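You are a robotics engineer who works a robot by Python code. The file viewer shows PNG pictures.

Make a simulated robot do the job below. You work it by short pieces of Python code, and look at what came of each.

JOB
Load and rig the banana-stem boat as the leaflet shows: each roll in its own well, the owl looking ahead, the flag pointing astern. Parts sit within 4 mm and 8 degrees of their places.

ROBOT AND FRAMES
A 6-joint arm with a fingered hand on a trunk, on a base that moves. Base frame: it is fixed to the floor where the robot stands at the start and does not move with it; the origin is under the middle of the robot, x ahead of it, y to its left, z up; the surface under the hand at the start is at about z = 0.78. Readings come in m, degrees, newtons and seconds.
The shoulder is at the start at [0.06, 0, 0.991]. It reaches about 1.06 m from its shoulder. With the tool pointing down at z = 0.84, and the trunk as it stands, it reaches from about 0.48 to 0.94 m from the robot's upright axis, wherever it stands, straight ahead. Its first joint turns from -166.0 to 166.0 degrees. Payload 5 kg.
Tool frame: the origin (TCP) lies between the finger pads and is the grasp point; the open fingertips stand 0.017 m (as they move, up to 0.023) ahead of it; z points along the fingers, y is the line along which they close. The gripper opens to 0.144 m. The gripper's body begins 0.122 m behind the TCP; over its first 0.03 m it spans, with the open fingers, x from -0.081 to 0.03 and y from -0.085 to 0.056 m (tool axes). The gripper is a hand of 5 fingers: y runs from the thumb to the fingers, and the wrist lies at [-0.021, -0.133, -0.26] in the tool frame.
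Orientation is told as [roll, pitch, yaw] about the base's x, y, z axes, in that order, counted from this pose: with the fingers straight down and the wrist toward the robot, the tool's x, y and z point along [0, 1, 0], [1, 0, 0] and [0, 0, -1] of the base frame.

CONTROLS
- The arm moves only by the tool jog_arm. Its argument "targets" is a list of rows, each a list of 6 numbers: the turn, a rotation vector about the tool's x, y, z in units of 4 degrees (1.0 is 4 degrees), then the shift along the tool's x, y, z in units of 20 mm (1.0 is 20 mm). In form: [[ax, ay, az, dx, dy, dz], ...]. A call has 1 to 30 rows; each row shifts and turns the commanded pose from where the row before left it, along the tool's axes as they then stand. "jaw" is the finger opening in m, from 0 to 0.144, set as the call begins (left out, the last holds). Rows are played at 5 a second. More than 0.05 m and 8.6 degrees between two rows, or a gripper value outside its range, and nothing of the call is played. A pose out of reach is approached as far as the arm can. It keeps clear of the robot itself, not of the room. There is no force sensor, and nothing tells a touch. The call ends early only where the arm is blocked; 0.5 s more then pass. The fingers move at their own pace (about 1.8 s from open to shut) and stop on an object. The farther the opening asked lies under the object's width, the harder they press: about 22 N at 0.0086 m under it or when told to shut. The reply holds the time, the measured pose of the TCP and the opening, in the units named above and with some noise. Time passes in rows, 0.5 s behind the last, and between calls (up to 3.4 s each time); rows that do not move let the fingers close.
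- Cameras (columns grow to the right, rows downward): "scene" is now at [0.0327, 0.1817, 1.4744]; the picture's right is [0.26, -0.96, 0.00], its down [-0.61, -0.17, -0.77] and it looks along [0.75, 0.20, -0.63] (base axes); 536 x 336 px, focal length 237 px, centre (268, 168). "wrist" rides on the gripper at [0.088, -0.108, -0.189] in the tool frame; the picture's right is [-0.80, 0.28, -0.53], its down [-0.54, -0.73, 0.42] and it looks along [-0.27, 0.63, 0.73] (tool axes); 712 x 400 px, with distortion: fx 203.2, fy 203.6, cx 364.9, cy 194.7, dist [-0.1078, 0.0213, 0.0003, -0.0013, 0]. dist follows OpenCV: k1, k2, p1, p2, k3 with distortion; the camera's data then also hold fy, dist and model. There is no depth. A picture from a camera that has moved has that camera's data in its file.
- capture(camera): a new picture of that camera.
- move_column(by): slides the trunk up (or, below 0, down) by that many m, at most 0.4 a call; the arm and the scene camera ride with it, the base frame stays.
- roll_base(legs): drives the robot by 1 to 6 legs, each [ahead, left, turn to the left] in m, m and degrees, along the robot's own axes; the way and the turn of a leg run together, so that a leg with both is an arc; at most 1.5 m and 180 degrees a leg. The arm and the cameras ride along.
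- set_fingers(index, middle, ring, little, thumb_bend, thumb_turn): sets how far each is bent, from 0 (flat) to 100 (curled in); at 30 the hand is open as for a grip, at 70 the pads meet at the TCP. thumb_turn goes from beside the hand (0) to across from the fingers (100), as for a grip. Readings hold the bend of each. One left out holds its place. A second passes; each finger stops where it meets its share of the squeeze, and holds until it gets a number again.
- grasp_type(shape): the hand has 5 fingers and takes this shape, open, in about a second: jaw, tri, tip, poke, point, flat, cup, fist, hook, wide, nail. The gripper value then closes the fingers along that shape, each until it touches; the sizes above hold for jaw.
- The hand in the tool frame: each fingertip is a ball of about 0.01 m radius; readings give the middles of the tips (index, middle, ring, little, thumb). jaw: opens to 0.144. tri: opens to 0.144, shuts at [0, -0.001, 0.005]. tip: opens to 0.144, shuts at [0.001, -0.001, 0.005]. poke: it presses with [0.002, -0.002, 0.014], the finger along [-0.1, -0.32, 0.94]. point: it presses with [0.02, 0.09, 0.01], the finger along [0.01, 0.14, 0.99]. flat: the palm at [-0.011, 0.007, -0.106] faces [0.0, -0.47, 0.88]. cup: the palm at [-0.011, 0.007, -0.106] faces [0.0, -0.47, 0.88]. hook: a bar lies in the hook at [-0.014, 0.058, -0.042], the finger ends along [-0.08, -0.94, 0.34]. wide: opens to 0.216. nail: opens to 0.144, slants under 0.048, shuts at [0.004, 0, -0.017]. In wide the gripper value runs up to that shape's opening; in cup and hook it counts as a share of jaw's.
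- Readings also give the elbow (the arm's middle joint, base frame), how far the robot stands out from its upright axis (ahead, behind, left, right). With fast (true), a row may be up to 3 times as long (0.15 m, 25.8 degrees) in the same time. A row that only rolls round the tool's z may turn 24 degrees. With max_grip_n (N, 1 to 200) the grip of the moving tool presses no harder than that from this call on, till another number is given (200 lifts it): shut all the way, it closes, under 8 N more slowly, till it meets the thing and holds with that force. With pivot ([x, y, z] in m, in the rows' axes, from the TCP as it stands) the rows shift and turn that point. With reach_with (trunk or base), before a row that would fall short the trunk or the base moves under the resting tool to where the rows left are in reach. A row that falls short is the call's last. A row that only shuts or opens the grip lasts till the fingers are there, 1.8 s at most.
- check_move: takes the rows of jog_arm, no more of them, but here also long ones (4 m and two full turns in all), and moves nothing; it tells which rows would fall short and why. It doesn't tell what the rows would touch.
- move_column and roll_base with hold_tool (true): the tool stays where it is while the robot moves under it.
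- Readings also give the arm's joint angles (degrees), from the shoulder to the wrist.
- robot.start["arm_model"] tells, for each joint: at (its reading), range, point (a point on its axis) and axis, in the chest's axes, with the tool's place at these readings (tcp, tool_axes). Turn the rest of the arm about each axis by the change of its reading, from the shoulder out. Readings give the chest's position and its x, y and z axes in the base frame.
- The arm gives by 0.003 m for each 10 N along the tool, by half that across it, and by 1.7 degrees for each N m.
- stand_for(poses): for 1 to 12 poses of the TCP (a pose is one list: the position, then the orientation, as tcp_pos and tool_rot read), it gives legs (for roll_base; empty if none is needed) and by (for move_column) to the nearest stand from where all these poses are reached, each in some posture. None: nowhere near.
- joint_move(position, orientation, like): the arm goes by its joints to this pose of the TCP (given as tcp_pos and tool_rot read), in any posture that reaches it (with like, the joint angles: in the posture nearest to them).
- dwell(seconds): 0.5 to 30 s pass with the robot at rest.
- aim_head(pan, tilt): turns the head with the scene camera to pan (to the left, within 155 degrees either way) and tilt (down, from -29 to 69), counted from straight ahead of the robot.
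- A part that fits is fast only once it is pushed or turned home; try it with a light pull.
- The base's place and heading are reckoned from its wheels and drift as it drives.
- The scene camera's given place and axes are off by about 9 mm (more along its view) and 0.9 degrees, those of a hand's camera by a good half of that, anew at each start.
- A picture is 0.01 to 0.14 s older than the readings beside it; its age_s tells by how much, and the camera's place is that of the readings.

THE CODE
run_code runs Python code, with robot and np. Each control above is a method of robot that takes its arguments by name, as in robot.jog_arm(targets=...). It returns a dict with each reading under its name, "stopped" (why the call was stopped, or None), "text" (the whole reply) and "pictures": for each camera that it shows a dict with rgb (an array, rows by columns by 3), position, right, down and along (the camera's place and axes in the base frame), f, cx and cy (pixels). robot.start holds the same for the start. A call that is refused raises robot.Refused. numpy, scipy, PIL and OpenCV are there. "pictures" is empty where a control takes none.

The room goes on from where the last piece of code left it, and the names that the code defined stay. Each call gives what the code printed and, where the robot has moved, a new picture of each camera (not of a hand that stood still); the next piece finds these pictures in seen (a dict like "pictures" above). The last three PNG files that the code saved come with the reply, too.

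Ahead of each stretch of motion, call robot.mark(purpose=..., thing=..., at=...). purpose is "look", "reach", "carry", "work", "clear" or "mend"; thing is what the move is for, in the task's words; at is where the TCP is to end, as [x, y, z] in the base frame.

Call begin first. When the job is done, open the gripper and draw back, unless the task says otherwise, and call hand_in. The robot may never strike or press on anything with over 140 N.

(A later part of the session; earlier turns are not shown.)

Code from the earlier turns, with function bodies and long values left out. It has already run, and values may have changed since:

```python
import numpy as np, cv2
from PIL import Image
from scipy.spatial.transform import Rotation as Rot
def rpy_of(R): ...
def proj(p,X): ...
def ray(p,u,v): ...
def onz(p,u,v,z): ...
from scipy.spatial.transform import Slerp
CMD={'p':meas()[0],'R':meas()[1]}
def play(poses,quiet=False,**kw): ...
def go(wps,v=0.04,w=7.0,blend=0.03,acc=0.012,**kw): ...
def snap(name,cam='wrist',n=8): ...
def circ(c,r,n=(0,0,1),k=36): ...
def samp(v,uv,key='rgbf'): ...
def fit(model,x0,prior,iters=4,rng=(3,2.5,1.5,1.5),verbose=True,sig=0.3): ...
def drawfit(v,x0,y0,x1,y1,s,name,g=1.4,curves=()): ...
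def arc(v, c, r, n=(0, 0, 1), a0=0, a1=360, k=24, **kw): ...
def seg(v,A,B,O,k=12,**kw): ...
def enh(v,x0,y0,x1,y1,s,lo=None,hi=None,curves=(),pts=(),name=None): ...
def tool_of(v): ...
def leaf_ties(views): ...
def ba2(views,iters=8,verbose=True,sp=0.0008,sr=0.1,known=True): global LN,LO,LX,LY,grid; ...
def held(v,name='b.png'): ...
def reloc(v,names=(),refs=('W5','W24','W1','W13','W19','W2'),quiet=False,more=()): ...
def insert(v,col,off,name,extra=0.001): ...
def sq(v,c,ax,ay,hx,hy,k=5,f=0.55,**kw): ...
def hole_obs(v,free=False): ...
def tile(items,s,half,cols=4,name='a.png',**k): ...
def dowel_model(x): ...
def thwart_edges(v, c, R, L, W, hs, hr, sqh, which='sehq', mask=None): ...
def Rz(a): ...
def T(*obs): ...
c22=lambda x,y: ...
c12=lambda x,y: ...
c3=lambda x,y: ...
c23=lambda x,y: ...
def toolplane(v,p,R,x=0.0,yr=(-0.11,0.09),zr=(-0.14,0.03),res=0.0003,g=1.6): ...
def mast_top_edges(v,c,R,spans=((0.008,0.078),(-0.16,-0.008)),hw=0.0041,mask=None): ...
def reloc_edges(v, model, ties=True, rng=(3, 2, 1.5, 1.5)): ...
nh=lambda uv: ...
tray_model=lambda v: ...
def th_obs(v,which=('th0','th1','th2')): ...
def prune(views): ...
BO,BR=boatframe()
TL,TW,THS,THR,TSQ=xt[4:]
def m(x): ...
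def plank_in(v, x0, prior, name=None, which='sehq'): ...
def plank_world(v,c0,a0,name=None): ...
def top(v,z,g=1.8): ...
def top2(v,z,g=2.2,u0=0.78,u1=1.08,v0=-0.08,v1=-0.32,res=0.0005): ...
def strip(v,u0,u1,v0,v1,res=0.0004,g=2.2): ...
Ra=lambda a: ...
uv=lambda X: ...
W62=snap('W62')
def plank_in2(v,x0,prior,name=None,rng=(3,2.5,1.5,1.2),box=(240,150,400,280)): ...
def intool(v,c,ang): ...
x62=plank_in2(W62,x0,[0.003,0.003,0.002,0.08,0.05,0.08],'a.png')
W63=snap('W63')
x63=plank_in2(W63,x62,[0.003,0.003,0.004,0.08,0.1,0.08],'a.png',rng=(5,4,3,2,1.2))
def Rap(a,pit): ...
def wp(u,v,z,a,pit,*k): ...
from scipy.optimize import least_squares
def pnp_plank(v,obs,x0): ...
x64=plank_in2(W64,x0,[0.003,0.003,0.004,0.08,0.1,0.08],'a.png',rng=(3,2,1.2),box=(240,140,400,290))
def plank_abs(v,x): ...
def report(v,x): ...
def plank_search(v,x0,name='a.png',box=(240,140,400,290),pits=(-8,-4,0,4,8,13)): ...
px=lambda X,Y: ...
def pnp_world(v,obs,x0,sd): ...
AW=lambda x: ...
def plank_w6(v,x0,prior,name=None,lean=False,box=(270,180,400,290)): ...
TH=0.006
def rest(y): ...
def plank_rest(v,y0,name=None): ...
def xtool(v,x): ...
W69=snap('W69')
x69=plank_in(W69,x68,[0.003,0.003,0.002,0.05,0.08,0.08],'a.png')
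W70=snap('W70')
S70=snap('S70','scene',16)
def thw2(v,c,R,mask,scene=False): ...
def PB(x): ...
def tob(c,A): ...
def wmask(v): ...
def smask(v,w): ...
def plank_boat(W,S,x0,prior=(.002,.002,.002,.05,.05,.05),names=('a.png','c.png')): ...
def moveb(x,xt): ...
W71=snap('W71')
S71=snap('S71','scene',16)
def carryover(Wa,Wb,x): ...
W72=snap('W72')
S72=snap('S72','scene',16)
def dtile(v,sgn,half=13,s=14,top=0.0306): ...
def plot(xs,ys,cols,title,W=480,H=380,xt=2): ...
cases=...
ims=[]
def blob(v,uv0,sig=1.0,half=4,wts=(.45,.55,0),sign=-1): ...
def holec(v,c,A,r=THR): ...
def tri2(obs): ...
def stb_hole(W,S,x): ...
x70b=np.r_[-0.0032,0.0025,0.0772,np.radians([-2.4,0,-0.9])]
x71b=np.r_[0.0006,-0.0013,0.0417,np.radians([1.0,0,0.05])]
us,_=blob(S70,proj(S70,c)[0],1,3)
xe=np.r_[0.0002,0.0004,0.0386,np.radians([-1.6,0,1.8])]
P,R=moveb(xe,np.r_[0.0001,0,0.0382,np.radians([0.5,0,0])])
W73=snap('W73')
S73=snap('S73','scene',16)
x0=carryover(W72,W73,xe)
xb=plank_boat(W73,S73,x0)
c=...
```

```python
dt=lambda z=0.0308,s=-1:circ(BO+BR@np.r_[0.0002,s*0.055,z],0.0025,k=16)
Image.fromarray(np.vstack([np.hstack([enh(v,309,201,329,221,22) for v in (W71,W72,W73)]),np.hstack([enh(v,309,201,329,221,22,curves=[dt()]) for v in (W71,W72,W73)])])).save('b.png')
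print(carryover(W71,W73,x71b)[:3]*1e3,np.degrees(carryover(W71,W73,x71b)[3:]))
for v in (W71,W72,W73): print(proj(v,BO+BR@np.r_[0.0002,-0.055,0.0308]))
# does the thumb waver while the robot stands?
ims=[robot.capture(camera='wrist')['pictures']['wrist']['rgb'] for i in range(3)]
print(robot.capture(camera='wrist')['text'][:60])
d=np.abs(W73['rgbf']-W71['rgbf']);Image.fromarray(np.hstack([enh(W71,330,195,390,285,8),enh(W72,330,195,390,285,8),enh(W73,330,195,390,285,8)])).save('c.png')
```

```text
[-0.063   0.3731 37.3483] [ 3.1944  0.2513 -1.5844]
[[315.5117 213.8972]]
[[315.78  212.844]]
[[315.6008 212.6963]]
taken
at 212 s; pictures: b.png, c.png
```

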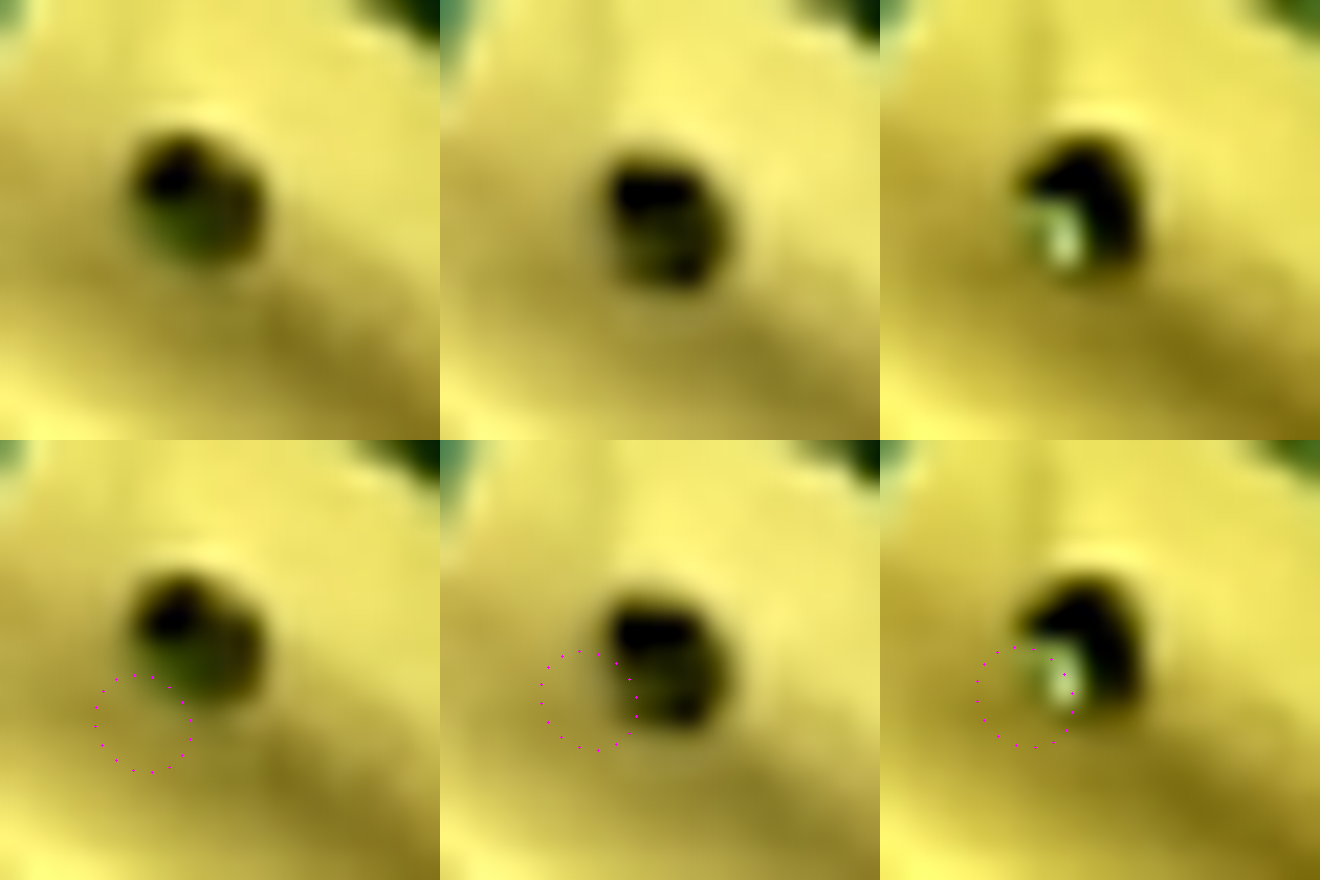

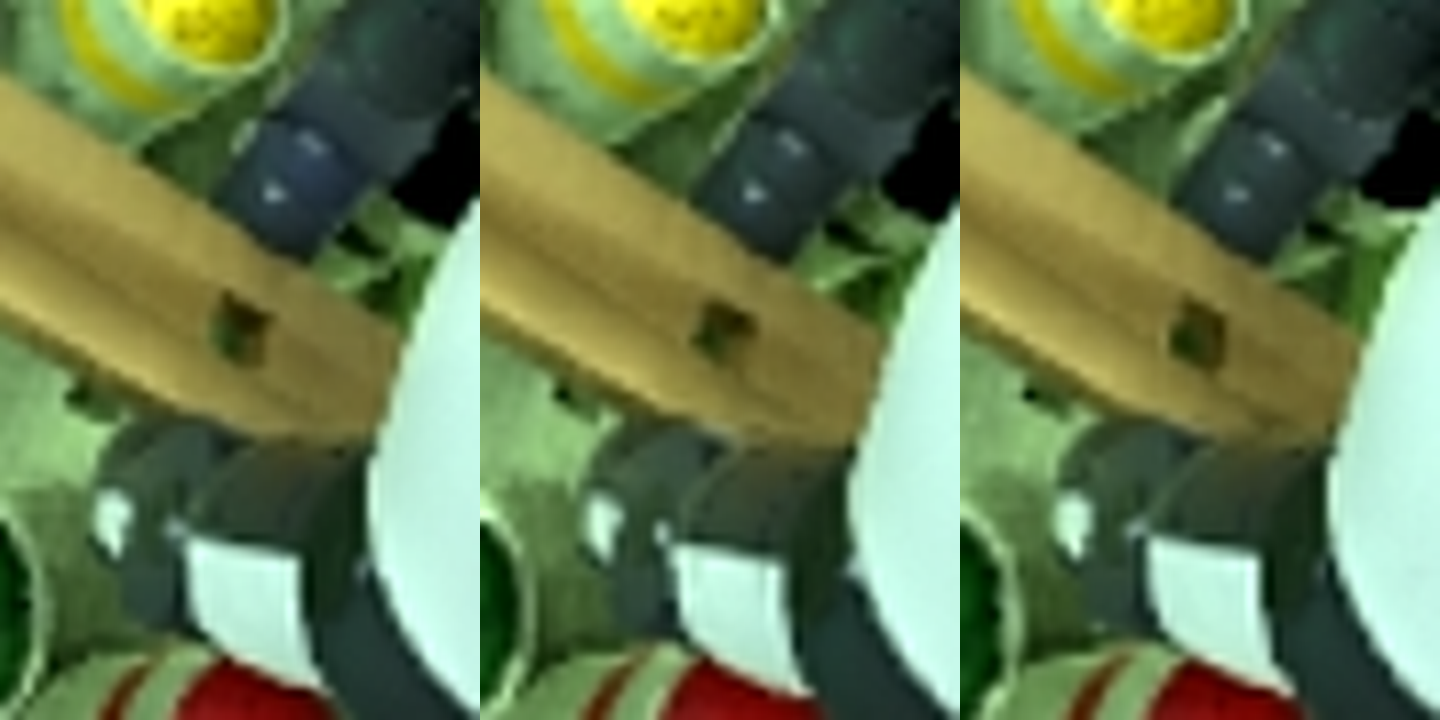

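```python
c,A=PB(xb);h=c+0.055*A[:,0]
def holec2(v,h,A):
    x=fit(lambda x:[arc(v,h+A@np.r_[x[:2],0],0.0032,A[:,2],75,285,16,o={'wts':(.6,.4,0),'pol':1,'thr':5})],[0,0],[.003,.003],rng=(2,1.5,1.2),verbose=False);return proj(v,h+A@np.r_[x[:2],0])[0]
for W,x in ((W71,x71b),(W72,xe),(W73,xb)):
    c,A=PB(x);u=holec2(W,c+0.055*A[:,0],A);print(W['name'],u.round(2),[(z,(BR.T@(onz(W,*u,BO[2]+z/1e3)-BO)*1e3)[:2].round(2).tolist()) for z in (34,35.5,37,38.5,40)])
# the side-edge fit with the pitch held at given values
for pit in (0,1,2,3):
    x0=xb.copy();x0[2]=0.0372;x0[3]=np.radians(pit);x0[4]=0;x=plank_boat(W73,S73,x0,prior=(.003,.003,.0002,.0005,.005,.05),names=None)
    print('   res',pit,[np.round(np.median(np.linalg.norm(proj(m['v'],m['P'])[:,None]-e[None],axis=2).min(0)),2) for m,(v,e) in zip(fit.M,fit.E) if len(e)])
```

```text
W71 [318.16 210.18] [(34, [-3.55, -55.01]), (35.5, [-2.69, -55.33]), (37, [-1.84, -55.65]), (38.5, [-0.98, -55.96]), (40, [-0.13, -56.28])]
W72 [319.29 211.28] [(34, [-1.84, -53.14]), (35.5, [-0.99, -53.47]), (37, [-0.14, -53.8]), (38.5, [0.71, -54.13]), (40, [1.56, -54.46])]
W73 [318.38 210.41] [(34, [-2.02, -54.26]), (35.5, [-1.16, -54.67]), (37, [-0.3, -55.07]), (38.5, [0.56, -55.48]), (40, [1.42, -55.88])]
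plank [ 0.14  0.54 37.17] [ 0.   -0.21 -0.19] sd [0.15 0.14 0.19] [0.03 0.35 0.15]
 holes (underside) stb [ -0.02 -54.46  31.17] port [ 0.35 55.54 31.17]
   res 0 [np.float64(0.12), np.float64(0.24), np.float64(0.1), np.float64(0.58), np.float64(0.45), np.float64(0.22), np.float64(0.13), np.float64(0.27), np.float64(0.11)]
plank [ 0.18  0.69 37.22] [ 1.   -0.12 -0.71] sd [0.15 0.13 0.19] [0.03 0.29 0.15]
 holes (underside) stb [ -0.49 -54.2   30.26] port [ 0.88 55.78 32.18]
   res 1 [np.float64(0.12), np.float64(0.14), np.float64(0.11), np.float64(0.57), np.float64(0.39), np.float64(0.24), np.float64(0.15), np.float64(0.13), np.float64(0.12)]
plank [ 0.21  0.8  37.28] [ 2.   -0.05 -1.25] sd [0.16 0.12 0.2 ] [0.03 0.27 0.15]
 holes (underside) stb [ -0.98 -53.94  29.37] port [ 1.42 55.96 33.2 ]
   res 2 [np.float64(0.17), np.float64(0.1), np.float64(0.13), np.float64(0.5), np.float64(0.36), np.float64(0.25), np.float64(0.2), np.float64(0.2), np.float64(0.13)]
plank [ 0.23  0.86 37.35] [ 3.   -0.   -1.77] sd [0.18 0.12 0.25] [0.03 0.27 0.16]
 holes (underside) stb [ -1.46 -53.72  28.48] port [ 1.94 56.08 34.23]
   res 3 [np.float64(0.21), np.float64(0.03), np.float64(0.16), np.float64(0.38), np.float64(0.26), np.float64(0.24), np.float64(0.18), np.float64(0.35), np.float64(0.13)]
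at 212 s; pictures: none, as the robot has not moved
```

```python
LASTW=[W73];xe=np.r_[0.0002,0.0006,0.0373,np.radians([1.8,0,-1.05])]
P,R=moveb(xe,np.r_[0.0001,0,0.0333,np.radians([1.2,0,0])])
p0=CMD['p'].copy();lat=np.r_[(P-p0)[:2],0];dz=(P-p0)[2]
Rm=Slerp([0,1],Rot.from_matrix([CMD['R'],R]))([0.6]).as_matrix()[0]
play([(p0+0.6*lat+[0,0,0.1*dz],Rm),(p0+lat+[0,0,0.3*dz],R),(p0+lat+[0,0,0.55*dz],R),(p0+lat+[0,0,0.8*dz],R),(P,R)])
W74=snap('W74');reloc(W74);S74=snap('S74','scene',16);reloc(S74);print(tool_of(W74)[0],rpy_of(tool_of(W74)[1]))
x0=carryover(W73,W74,xe);print('expected',(x0[:3]*1e3).round(2),np.degrees(x0[3:]).round(2))
xb=plank_boat(W74,None,x0,names=None);xb=plank_boat(W74,S74,x0)
Image.fromarray(np.hstack([enh(W74,309,201,329,221,22),enh(W74,309,201,329,221,22,curves=[dt()])])).save('b.png')
```

```text
t 213.0 tcp [0.6163, 0.4792, 0.8373] rot [-4.7, 0.1, 95.9] w 0.0262 stop None | cmd [0.6157 0.4773 0.8366] [-4.9 -0.1 96.3] 
 q [-24.4, 21.3, 0.0, 104.2, 36.2, 44.5, -102.7] tips [[0.0013, 0.0225, 0.0054], [-0.0117, -0.0037, -0.0842], [-0.0365, -0.0067, -0.0925], [-0.0518, -0.007, -0.1], [0.0007, -0.0241, 0.0041]] bend [62.0, 100.0, 100.0, 100.0, 63.0, 100.0] chest [0.1765, -0.0114, 0.9903]
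W74 ties 19 med 0.1 rot [ 0.05  0.02 -0.03] shift [-0.1 -0.2 -0.2] well res 
S74 ties 94 med 0.05 rot [ 0.01 -0.01 -0.03] shift [ 0.2  0.1 -0.1] well res 
[0.6187 0.4777 0.8364] [-4.699  -0.057  95.9976]
expected [ 0.03 -0.63 33.77] [ 0.93 -0.25 -0.16]
plank [ 0.51 -0.97 34.89] [ 2.05 -3.17  0.83] sd [0.4  0.27 0.78] [1.11 1.16 0.68]
 holes (underside) stb [  1.68 -55.71  26.96] port [-0.01 54.21 30.84]
plank [-0.1  -0.68 33.8 ] [ 3.02 -2.25  0.42] sd [0.33 0.19 0.63] [0.73 0.84 0.44]
 holes (underside) stb [  0.59 -55.29  24.92] port [-0.33 54.56 30.71]
at 213 s; pictures: scene, wrist, a.png, c.png, b.png
```

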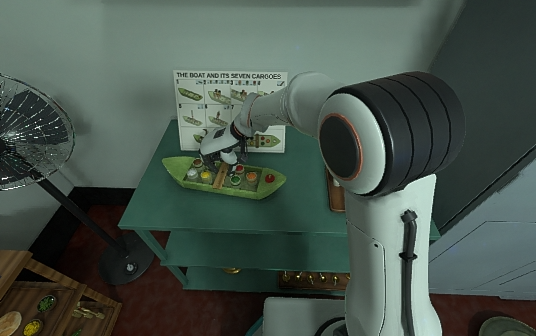

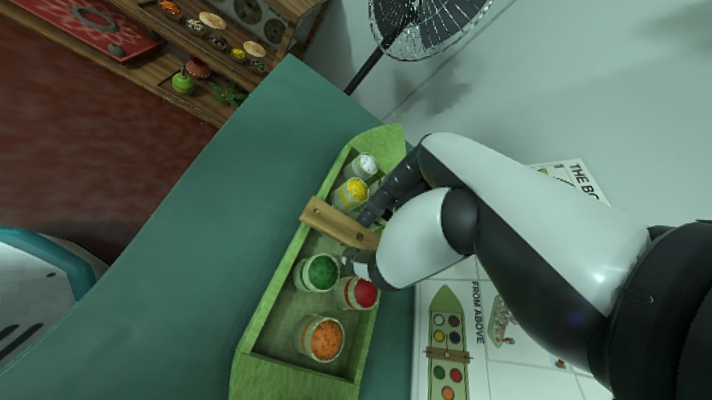

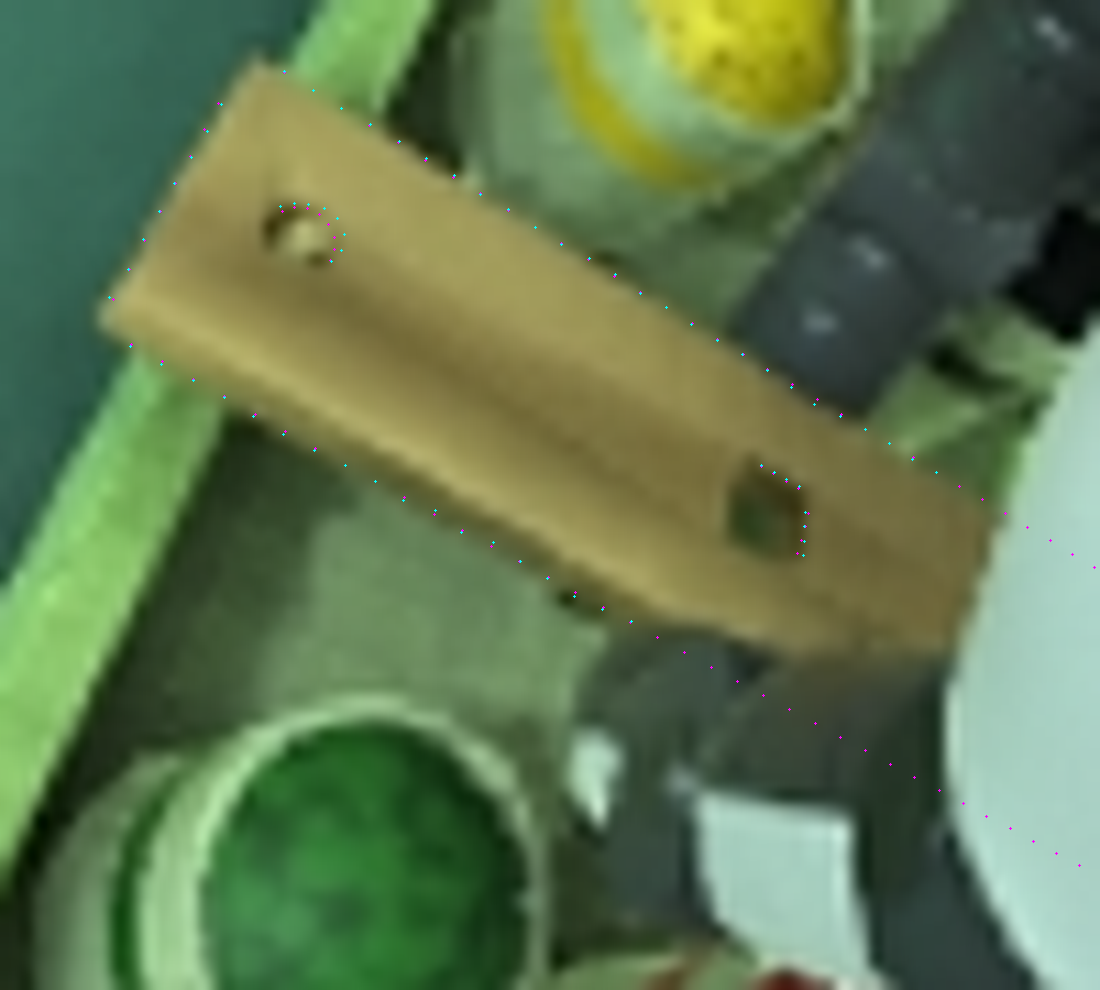

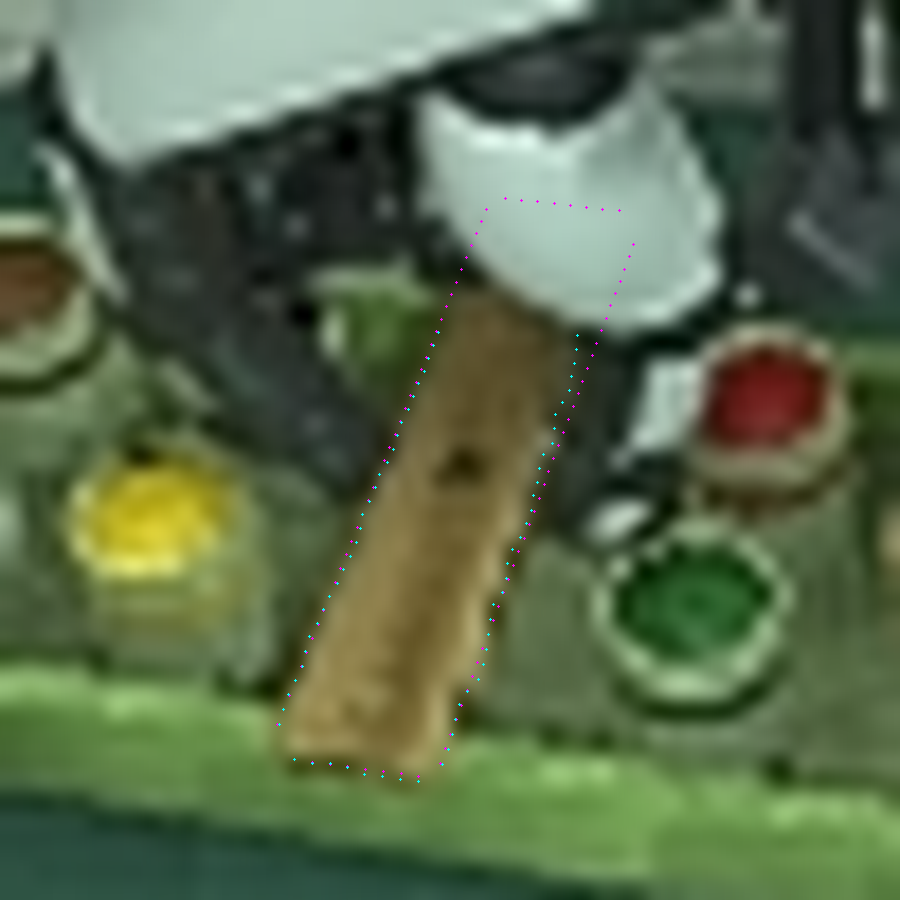

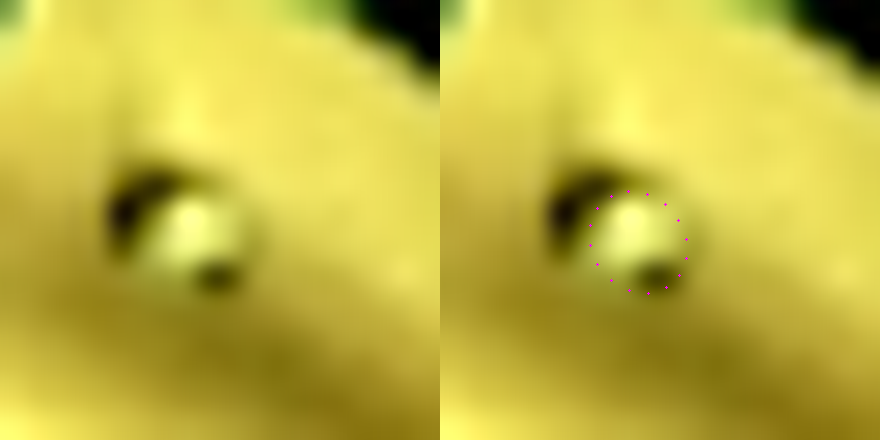

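```python
xd=fit(dowel_model,[0,-0.055,0,0.055,0.0306,0.0025],[.002,.002,.002,.002,.002,.0005],rng=(2,1.5,1.2),verbose=False);print((xd*1e3).round(2),(fit.sd*1e3).round(2))
for zc in (33.0,33.5,34.0):
    x0=xb.copy();x0[2]=zc/1e3;x0[3]=np.arctan((36.8-zc)/55);x0[4]=0;x=plank_boat(W74,S74,x0,prior=(.003,.003,.00005,.0005,.01,.05),names=None)
```

```text
[  0.84 -55.03   0.19  55.57  30.82   1.89] [0.06 0.08 0.09 0.16 0.2  0.05]
plank [-0.39 -0.43 33.01] [ 3.95 -0.63 -0.06] sd [0.12 0.11 0.05] [0.03 0.61 0.15]
 holes (underside) stb [ -0.36 -54.89  23.23] port [-0.29 54.85 30.81]
plank [-0.18 -0.57 33.5 ] [ 3.43 -1.34  0.19] sd [0.12 0.11 0.05] [0.03 0.68 0.15]
 holes (underside) stb [  0.18 -55.12  24.22] port [-0.27 54.69 30.8 ]
plank [ 0.02 -0.74 34.  ] [ 2.91 -2.2   0.45] sd [0.12 0.12 0.05] [0.03 0.65 0.15]
 holes (underside) stb [  0.73 -55.36  25.22] port [-0.23 54.49 30.8 ]
at 213 s; pictures: none, as the robot has not moved
```

```python
LASTW=[W74];xe=np.r_[-0.0002,-0.00055,0.0335,np.radians([3.4,0,0.15])]
P,R=moveb(xe,np.r_[0.0005,0.0,0.0325,np.radians([0.0,0,0.15])])
p0=CMD['p'].copy();sl=Slerp([0,1],Rot.from_matrix([CMD['R'],R]))
play([(p0+(P-p0)*[a,a,b],sl([b]).as_matrix()[0]) for a,b in ((.4,.1),(.8,.3),(1,.55),(1,.8),(1,1))])
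W75=snap('W75');reloc(W75);S75=snap('S75','scene',16);reloc(S75);print(tool_of(W75)[0],rpy_of(tool_of(W75)[1]))
x0=carryover(W74,W75,xe);print('expected',(x0[:3]*1e3).round(2),np.degrees(x0[3:]).round(2))
xb=plank_boat(W75,None,x0,names=None);xb=plank_boat(W75,S75,x0)
Image.fromarray(np.hstack([enh(W75,309,201,329,221,22),enh(W75,309,201,329,221,22,curves=[dt()])])).save('b.png')
```

```text
t 214.2 tcp [0.6168, 0.4765, 0.8355] rot [-1.6, 0.0, 96.1] w 0.0268 stop None | cmd [0.6163 0.4767 0.8354] [-1.5  0.  96.3] 
 q [-23.5, 23.0, 0.0, 101.9, 34.5, 48.4, -102.0] tips [[0.0013, 0.0225, 0.0054], [-0.0117, -0.0037, -0.0842], [-0.0365, -0.0067, -0.0925], [-0.0518, -0.007, -0.1], [-0.0002, -0.0243, 0.0036]] bend [62.0, 100.0, 100.0, 100.0, 63.0, 100.0] chest [0.1766, -0.0113, 0.9903]
W75 ties 21 med 0.07 rot [-0.01 -0.04  0.01] shift [0.  0.3 0.5] well res 
S75 ties 93 med 0.06 rot [ 0.01 -0.   -0.02] shift [ 0.4  0.2 -0.2] well res 
[0.6185 0.4769 0.835 ] [-1.6504  0.1176 95.9891]
expected [ 0.54 -0.87 32.12] [ 0.35 -0.1   0.14]
plank [-0.84 -0.6  30.16] [ 3.73 -0.37  1.24] sd [0.44 0.2  0.88] [1.27 1.34 0.69]
 holes (underside) stb [  0.39 -55.08  20.59] port [-2.01 54.66 27.75]
plank [-0.56 -0.79 31.06] [ 2.91 -2.28  1.75] sd [0.35 0.18 0.7 ] [0.75 0.92 0.44]
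 holes (underside) stb [  1.4  -55.38  22.31] port [-2.06 54.43 27.83]
at 214 s; pictures: scene, wrist, a.png, c.png, b.png
```

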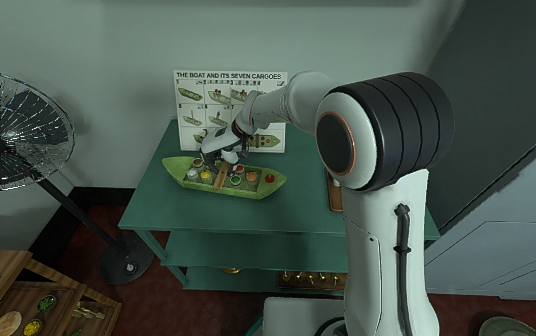

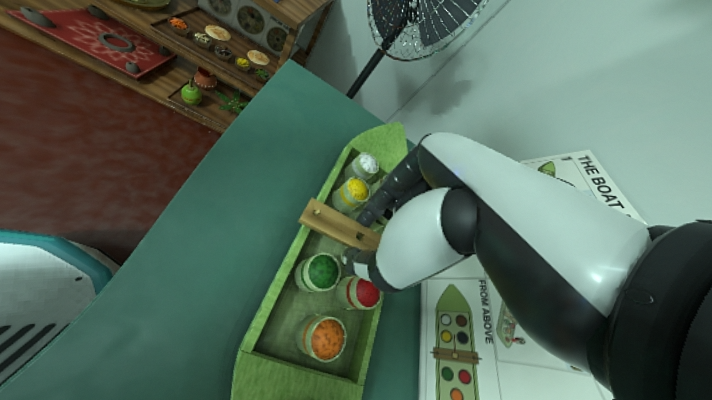

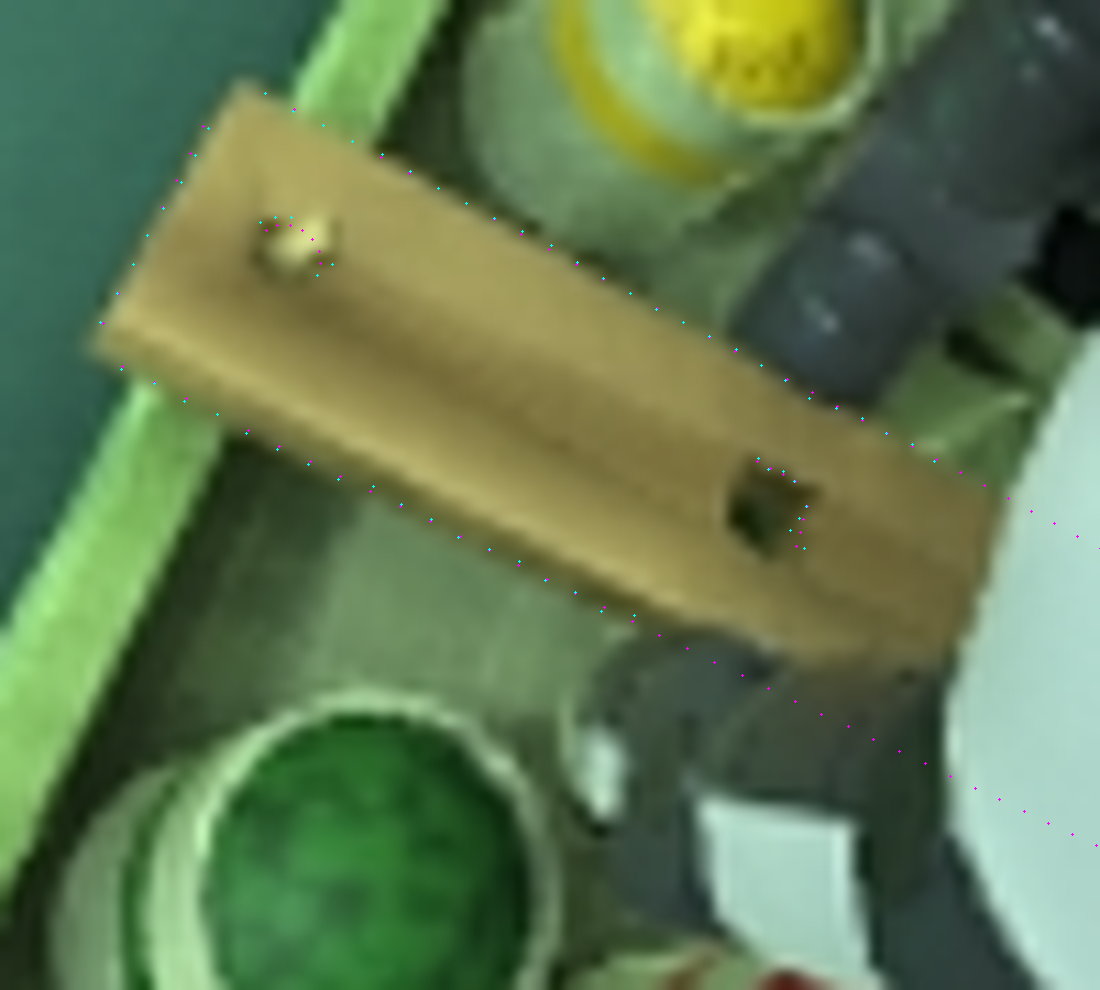

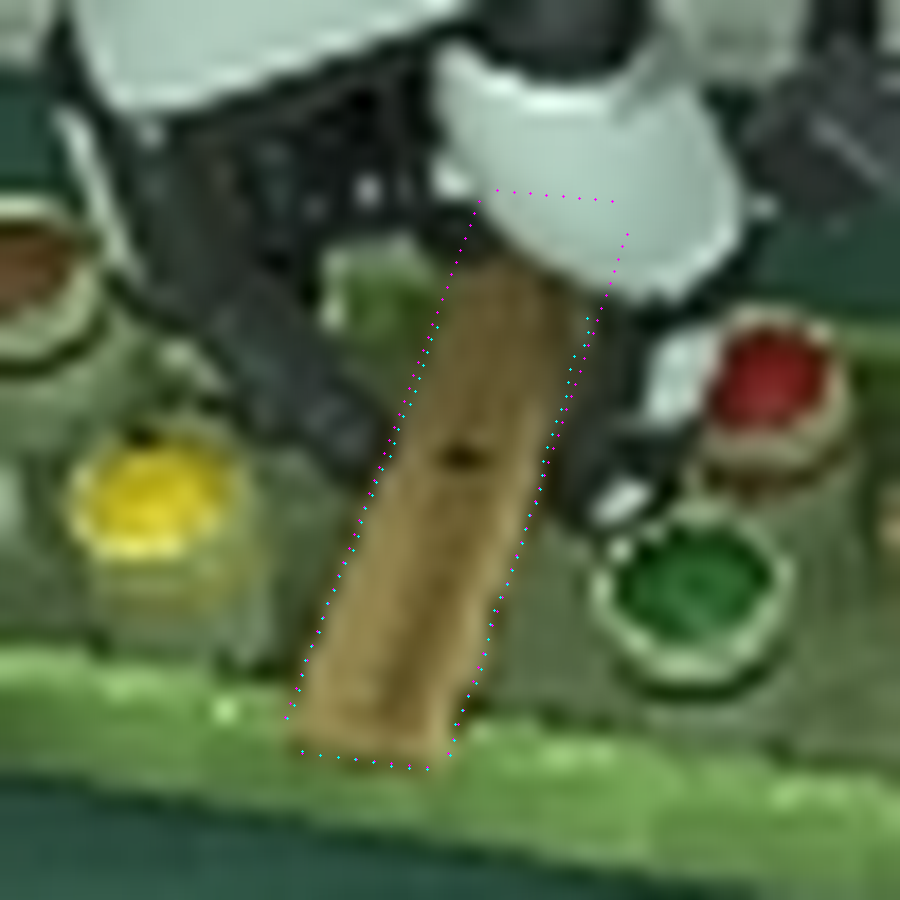

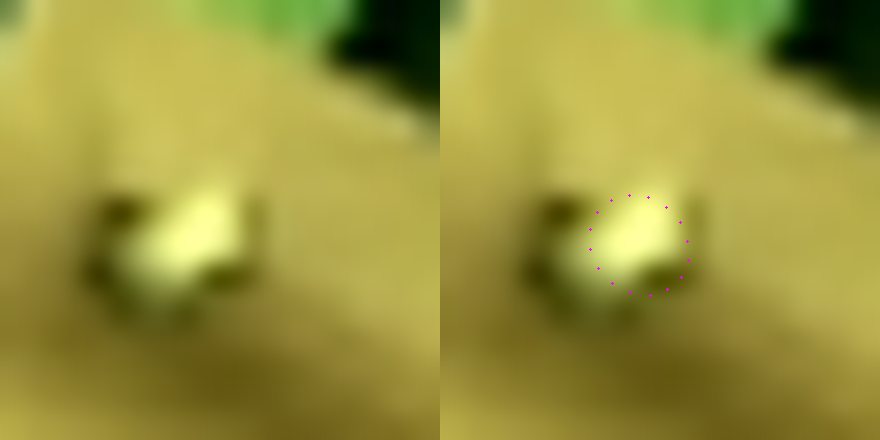

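```python
def thw3(v,c,R,mask):
    a,b,n=R.T;out=thw2(v,c,R,mask,True);kw=dict(mask=mask);w=v['position']-c;s=np.sign(w@b)
    out.append(seg(v,c+s*TW*b+.2*TL*a,c+s*TW*b+.9*TL*a,s*b,20,o={'wts':(.3,.2,.5),'pol':-1,'thr':4},**kw))
    out+=sq(v,c,a,b,0.0042,0.0042,4,o={'wts':(.7,.3,0),'pol':1,'thr':4},**kw);return out
def fitc(W,S,zc,pit,x0):
    x0=x0.copy();x0[2]=zc;x0[3]=pit;x0[4]=0
    x=fit(lambda x:thw3(W,*PB(x),wmask(W))+thw2(S,*PB(x),smask(S,W),True),x0,(.003,.003,.00005,.0005,.015,.05),rng=(2.5,2,1.5),verbose=False)
    c,A=PB(x);r=np.concatenate([np.linalg.norm(proj(m['v'],m['P'])[:,None]-e[None],axis=2).min(0) for m,(v,e) in zip(fit.M,fit.E) if len(e)])
    print('z %.1f pitch %.1f'%(zc*1e3,np.degrees(pit)),(x[:2]*1e3).round(2),np.degrees(x[4:]).round(2),'stb',(BR.T@(c+A@[0.055,0,-TH]-BO)*1e3).round(2),'port',(BR.T@(c+A@[-0.055,0,-TH]-BO)*1e3).round(2),'cost %.3f'%np.mean(np.minimum(r,.6)));return x
for W,S,zs in ((W74,S74,(33,33.5,34)),(W75,S75,(31.5,32.1,32.7,33.3))):
    print(W['name'])
    for zc in zs: x=fitc(W,S,zc/1e3,np.arctan((36.8-zc)/55),xb if W is W75 else xe)
for zc,pit in ((32,3),(32,2),(31,3),(30,2)): fitc(W75,S75,zc/1e3,np.radians(pit),xb)
x=fitc(W75,S75,0.0321,np.arctan(4.7/55),xb);drawfit(W75,290,190,390,280,11,'a.png',g=1.2)
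for W in (W71,W73,W74,W75):
    c,A=PB(xb if W is W75 else x71b);p,R=tool_of(W);c=p+R@[0.002,0.0015,0.0005];A=R@np.diag([1,-1,-1.])
    y=fit(lambda y:sq(W,c+A@np.r_[y,0],A[:,0],A[:,1],.0042,.0042,5,o={'wts':(.7,.3,0),'pol':1,'thr':4}),[0,0],[.003,.003],rng=(2,1.5),verbose=False);print(W['name'],'square hole px',proj(W,c+A@np.r_[y,0]).round(2),(y*1e3).round(2))
```

```text
W74
z 33.0 pitch 4.0 [-0.38 -0.47] [-1.05 -0.13] stb [ -0.36 -54.92  23.23] port [-0.18 54.81 30.81] cost 0.200
z 33.5 pitch 3.4 [-0.13 -0.64] [-1.47  0.12] stb [  0.19 -55.18  24.22] port [-0.13 54.62 30.8 ] cost 0.196
z 34.0 pitch 2.9 [ 0.11 -0.79] [-1.87  0.41] stb [  0.75 -55.42  25.21] port [-0.13 54.44 30.79] cost 0.200
W75
z 31.5 pitch 5.5 [-0.22 -0.77] [-1.51  0.3 ] stb [  0.3  -54.94  20.27] port [-0.42 54.55 30.8 ] cost 0.214
z 32.1 pitch 4.9 [ 0.07 -0.87] [-1.98  0.58] stb [  0.92 -55.16  21.45] port [-0.36 54.44 30.8 ] cost 0.195
z 32.7 pitch 4.3 [ 0.37 -1.01] [-2.42  0.9 ] stb [  1.56 -55.4   22.64] port [-0.33 54.28 30.78] cost 0.191
z 33.3 pitch 3.6 [ 0.66 -1.16] [-2.9   1.21] stb [  2.22 -55.65  23.84] port [-0.29 54.1  30.77] cost 0.201
z 32.0 pitch 3.0 [-0.02 -0.98] [-2.42  1.62] stb [  1.85 -55.57  23.16] port [-1.38 54.24 28.85] cost 0.196
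z 32.0 pitch 2.0 [-0.03 -1.09] [-2.69  2.15] stb [  2.36 -55.81  24.12] port [-1.86 54.05 27.87] cost 0.200
z 31.0 pitch 3.0 [-0.51 -0.75] [-1.91  1.63] stb [  1.29 -55.34  22.16] port [-1.92 54.47 27.86] cost 0.189
z 30.0 pitch 2.0 [-1.01 -0.52] [-1.56  2.15] stb [  1.24 -55.23  22.12] port [-2.94 54.62 25.9 ] cost 0.196
z 32.1 pitch 4.9 [ 0.07 -0.87] [-1.98  0.58] stb [  0.92 -55.16  21.45] port [-0.36 54.44 30.8 ] cost 0.195
W71 square hole px [[360.01 236.53]] [-0.26 -0.47]
W73 square hole px [[360.12 237.08]] [-0.62  0.06]
W74 square hole px [[359.77 236.8 ]] [-0.1  -0.02]
W75 square hole px [[359.58 236.23]] [ 0.35 -0.51]
at 214 s; pictures: a.png
```

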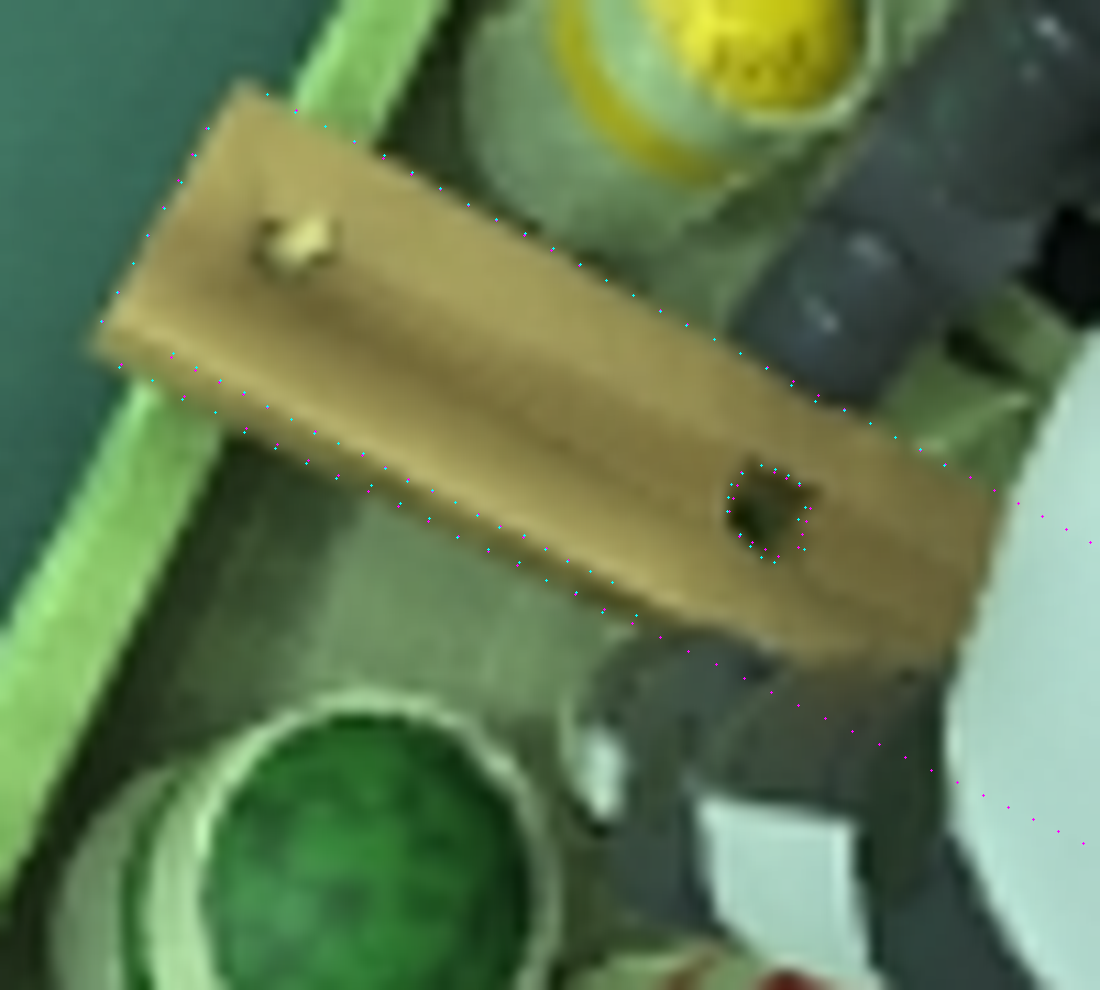

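```python
LASTW=[W75];xe=np.r_[0.00007,-0.00087,0.0321,np.radians([4.9,0,0.58])]
P,R=moveb(xe,np.r_[0.0004,0.0005,0.0321,np.radians([3.2,0,-0.4])])
p0=CMD['p'].copy();sl=Slerp([0,1],Rot.from_matrix([CMD['R'],R]))
play([(p0+(P-p0)*a,sl([b]).as_matrix()[0]) for a,b in ((.35,.15),(.7,.4),(1,.7),(1,1))])
W76=snap('W76');reloc(W76);S76=snap('S76','scene',16);reloc(S76);print(tool_of(W76)[0],rpy_of(tool_of(W76)[1]))
x0=carryover(W75,W76,xe);print('expected',(x0[:3]*1e3).round(2),np.degrees(x0[3:]).round(2))
xb=plank_boat(W76,S76,x0)
zc=x0[2]
for pit in (np.arctan((0.0368-zc)/.055),np.radians(3),np.radians(1.5),0): fitc(W76,S76,zc,pit,xb)
Image.fromarray(np.hstack([enh(W76,309,201,329,221,22),enh(W76,309,201,329,221,22,curves=[dt()])])).save('b.png')
```

```text
t 215.4 tcp [0.6188, 0.4756, 0.8368] rot [0.5, 0.2, 95.2] w 0.0268 stop None | cmd [0.6177 0.4765 0.8354] [ 0.2  0.  95.4] 
 q [-22.8, 23.9, 0.0, 100.6, 33.5, 50.7, -100.9] tips [[0.0013, 0.0225, 0.0054], [-0.0117, -0.0037, -0.0842], [-0.0365, -0.0067, -0.0925], [-0.0518, -0.007, -0.1], [0.0012, -0.0244, 0.0042]] bend [62.0, 100.0, 100.0, 100.0, 63.0, 100.0] chest [0.1765, -0.0114, 0.9903]
W76 ties 21 med 0.06 rot [ 0.01  0.02 -0.02] shift [-0.2  0.3  0.3] well res 
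S76 ties 96 med 0.06 rot [ 0.01 -0.01 -0.02] shift [ 0.5  0.2 -0.3] well res 
[0.62   0.4751 0.8351] [ 0.3669  0.0617 95.3065]
expected [ 1.97  0.42 32.3 ] [ 2.89  0.1  -0.11]
plank [ 1.92 -0.33 32.6 ] [ 4.28 -3.14 -0.56] sd [0.32 0.17 0.61] [0.73 0.8  0.44]
 holes (underside) stb [  1.83 -54.73  22.51] port [ 2.68 54.96 30.75]
z 32.3 pitch 4.7 [ 1.9  -0.28] [-1.92 -0.75] stb [  1.46 -54.6   21.82] port [ 2.75 55.02 30.82] cost 0.189
z 32.3 pitch 3.0 [ 1.87 -0.27] [-2.38  0.15] stb [  2.32 -54.88  23.42] port [ 1.91 54.97 29.18] cost 0.207
z 32.3 pitch 1.5 [ 1.85 -0.32] [-2.78  0.95] stb [  3.08 -55.13  24.87] port [ 1.19 54.81 27.71] cost 0.230
z 32.3 pitch 0.0 [ 1.81 -0.39] [-3.16  1.79] stb [  3.86 -55.36  26.33] port [ 0.42 54.59 26.25] cost 0.249
at 215 s; pictures: scene, wrist, a.png, c.png, b.png
```

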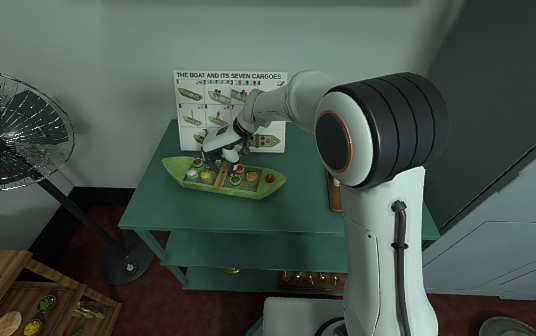

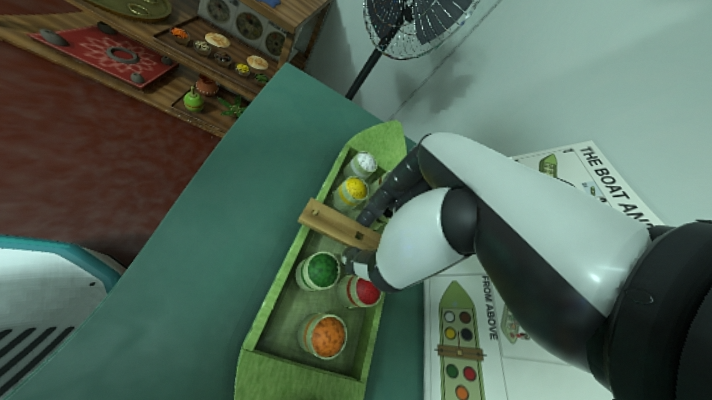

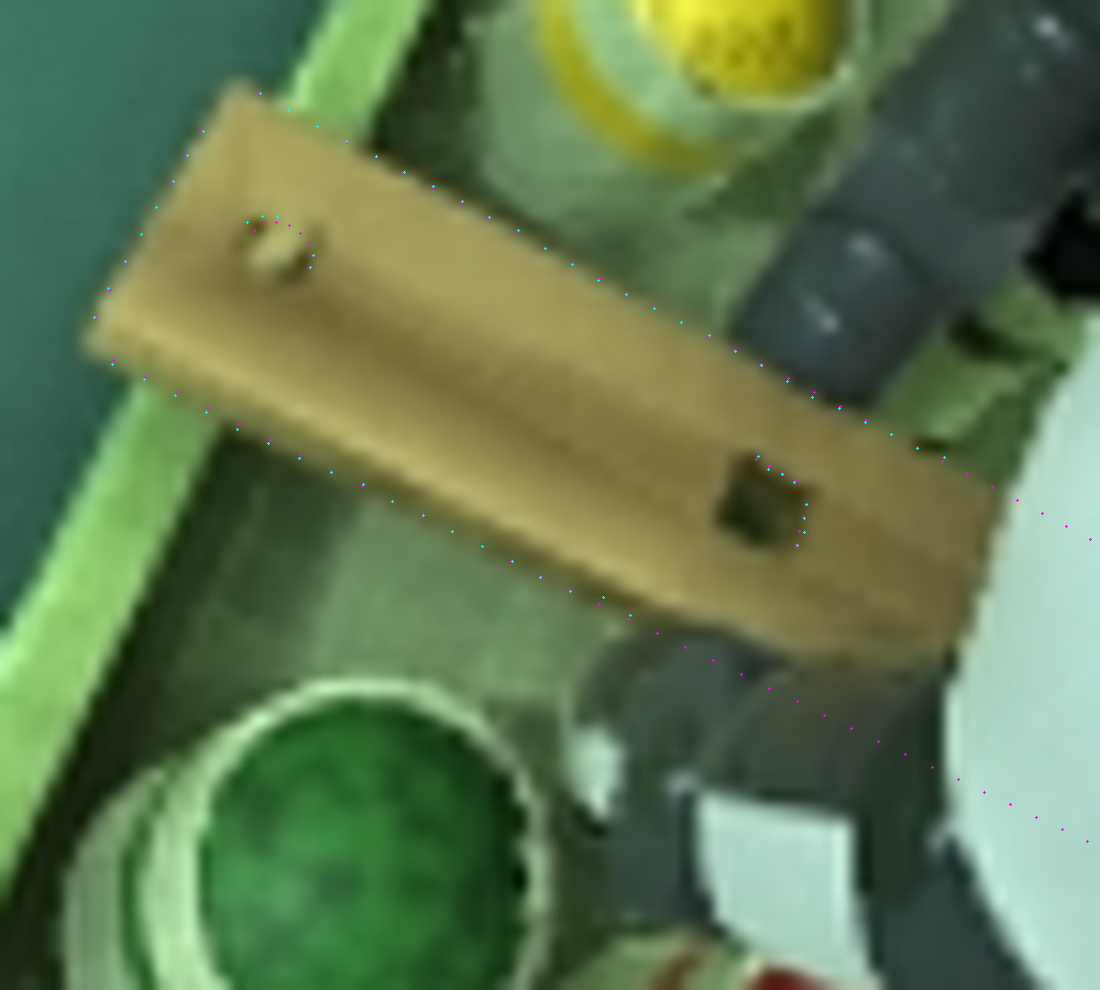

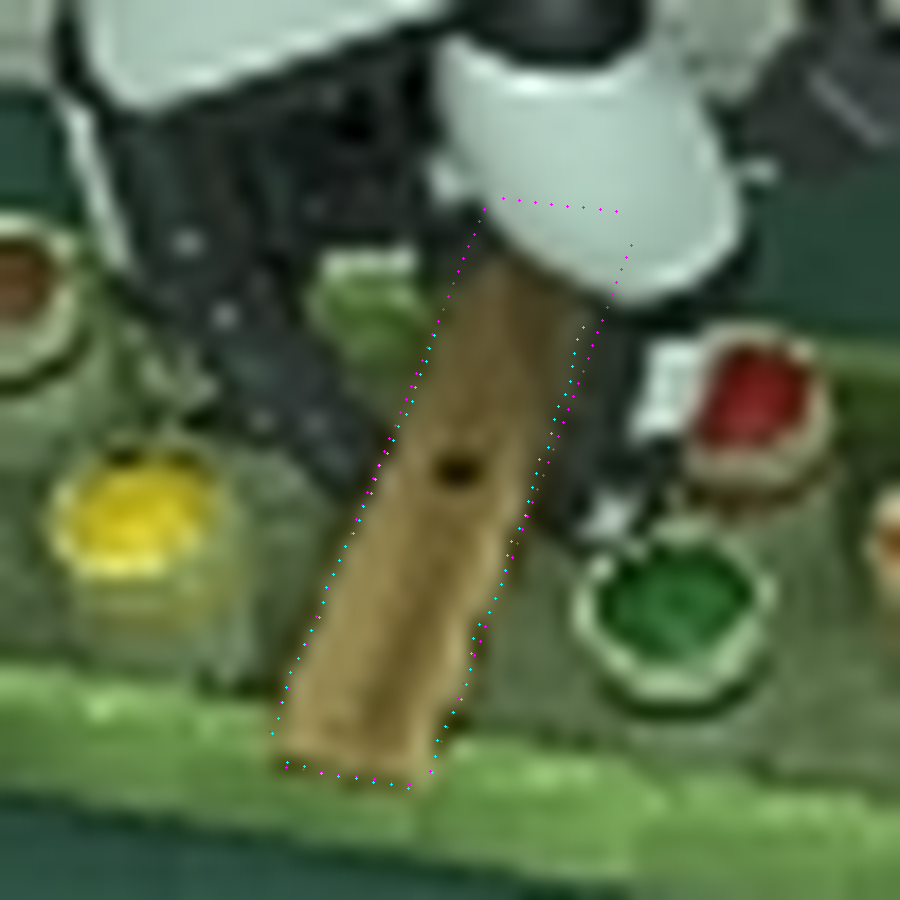

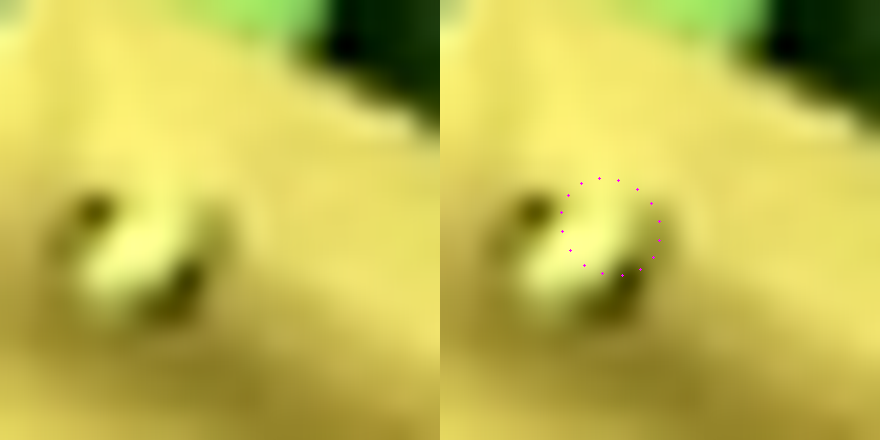

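```python
LASTW=[W76];xe=np.r_[0.0019,-0.00028,0.0323,np.radians([4.7,0,-0.75])]
P,R=moveb(xe,np.r_[0.0005,-0.0003,0.0335,np.radians([1.0,0,0.1])])
p0=CMD['p'].copy();sl=Slerp([0,1],Rot.from_matrix([CMD['R'],R]))
ks=[(.1,.3,.12),(.25,.6,.27),(.4,.85,.42),(.55,1,.57),(.7,1,.7),(.83,1,.82),(.93,1,.92),(1,1,1)]
play([(p0+(P-p0)*[a,a,z_],sl([b]).as_matrix()[0]) for a,z_,b in ks])
W77=snap('W77');reloc(W77);S77=snap('S77','scene',16);reloc(S77);print(tool_of(W77)[0],rpy_of(tool_of(W77)[1]))
x0=carryover(W76,W77,xe);print('expected',(x0[:3]*1e3).round(2),np.degrees(x0[3:]).round(2))
xb=plank_boat(W77,S77,x0)
zc=x0[2]
for pit in (np.arctan((0.0368-zc)/.055),np.radians(2),np.radians(1),0): fitc(W77,S77,zc,pit,xb)
Image.fromarray(np.hstack([enh(W77,307,201,327,221,22),enh(W77,307,201,327,221,22,curves=[dt()])])).save('b.png')
```

```text
t 217.3 tcp [0.6187, 0.4785, 0.8376] rot [3.7, 0.0, 95.9] w 0.0268 stop None | cmd [0.6176 0.4779 0.8364] [ 3.9  0.1 96.2] 
 q [-22.0, 26.3, 0.0, 97.2, 31.6, 55.7, -100.8] tips [[0.0013, 0.0225, 0.0054], [-0.0117, -0.0037, -0.0842], [-0.0365, -0.0067, -0.0925], [-0.0518, -0.007, -0.1], [0.0009, -0.0244, 0.0043]] bend [62.0, 100.0, 100.0, 100.0, 63.0, 100.0] chest [0.1766, -0.0114, 0.9903]
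W77 ties 22 med 0.07 rot [ 0.04 -0.02 -0.03] shift [0.  0.3 0.4] well res 
S77 ties 93 med 0.05 rot [ 0.01 -0.01 -0.02] shift [ 0.3  0.1 -0.3] well res 
[0.6207 0.4784 0.8367] [ 3.7143 -0.0546 95.9199]
expected [-1.2   0.77 34.04] [ 1.36  0.22 -0.15]
plank [-0.3   0.91 35.21] [ 0.39 -2.23 -0.05] sd [0.38 0.15 0.74] [0.76 0.85 0.44]
 holes (underside) stb [ -0.12 -54.05  28.84] port [-0.03 55.95 29.59]
z 34.0 pitch 2.9 [-0.9   1.05] [-1.42 -1.33] stb [ -1.99 -53.57  25.3 ] port [ 0.49 56.26 30.83] cost 0.276
z 34.0 pitch 2.0 [-0.9   1.06] [-1.66 -0.91] stb [ -1.57 -53.69  26.14] port [ 0.11 56.23 29.99] cost 0.260
z 34.0 pitch 1.0 [-0.9   1.06] [-1.91 -0.43] stb [ -1.09 -53.82  27.09] port [-0.3  56.16 29.02] cost 0.240
z 34.0 pitch 0.0 [-0.88  1.1 ] [-2.14  0.04] stb [ -0.62 -53.9   28.05] port [-0.7  56.1  28.05] cost 0.226
at 217 s; pictures: scene, wrist, a.png, c.png, b.png
```

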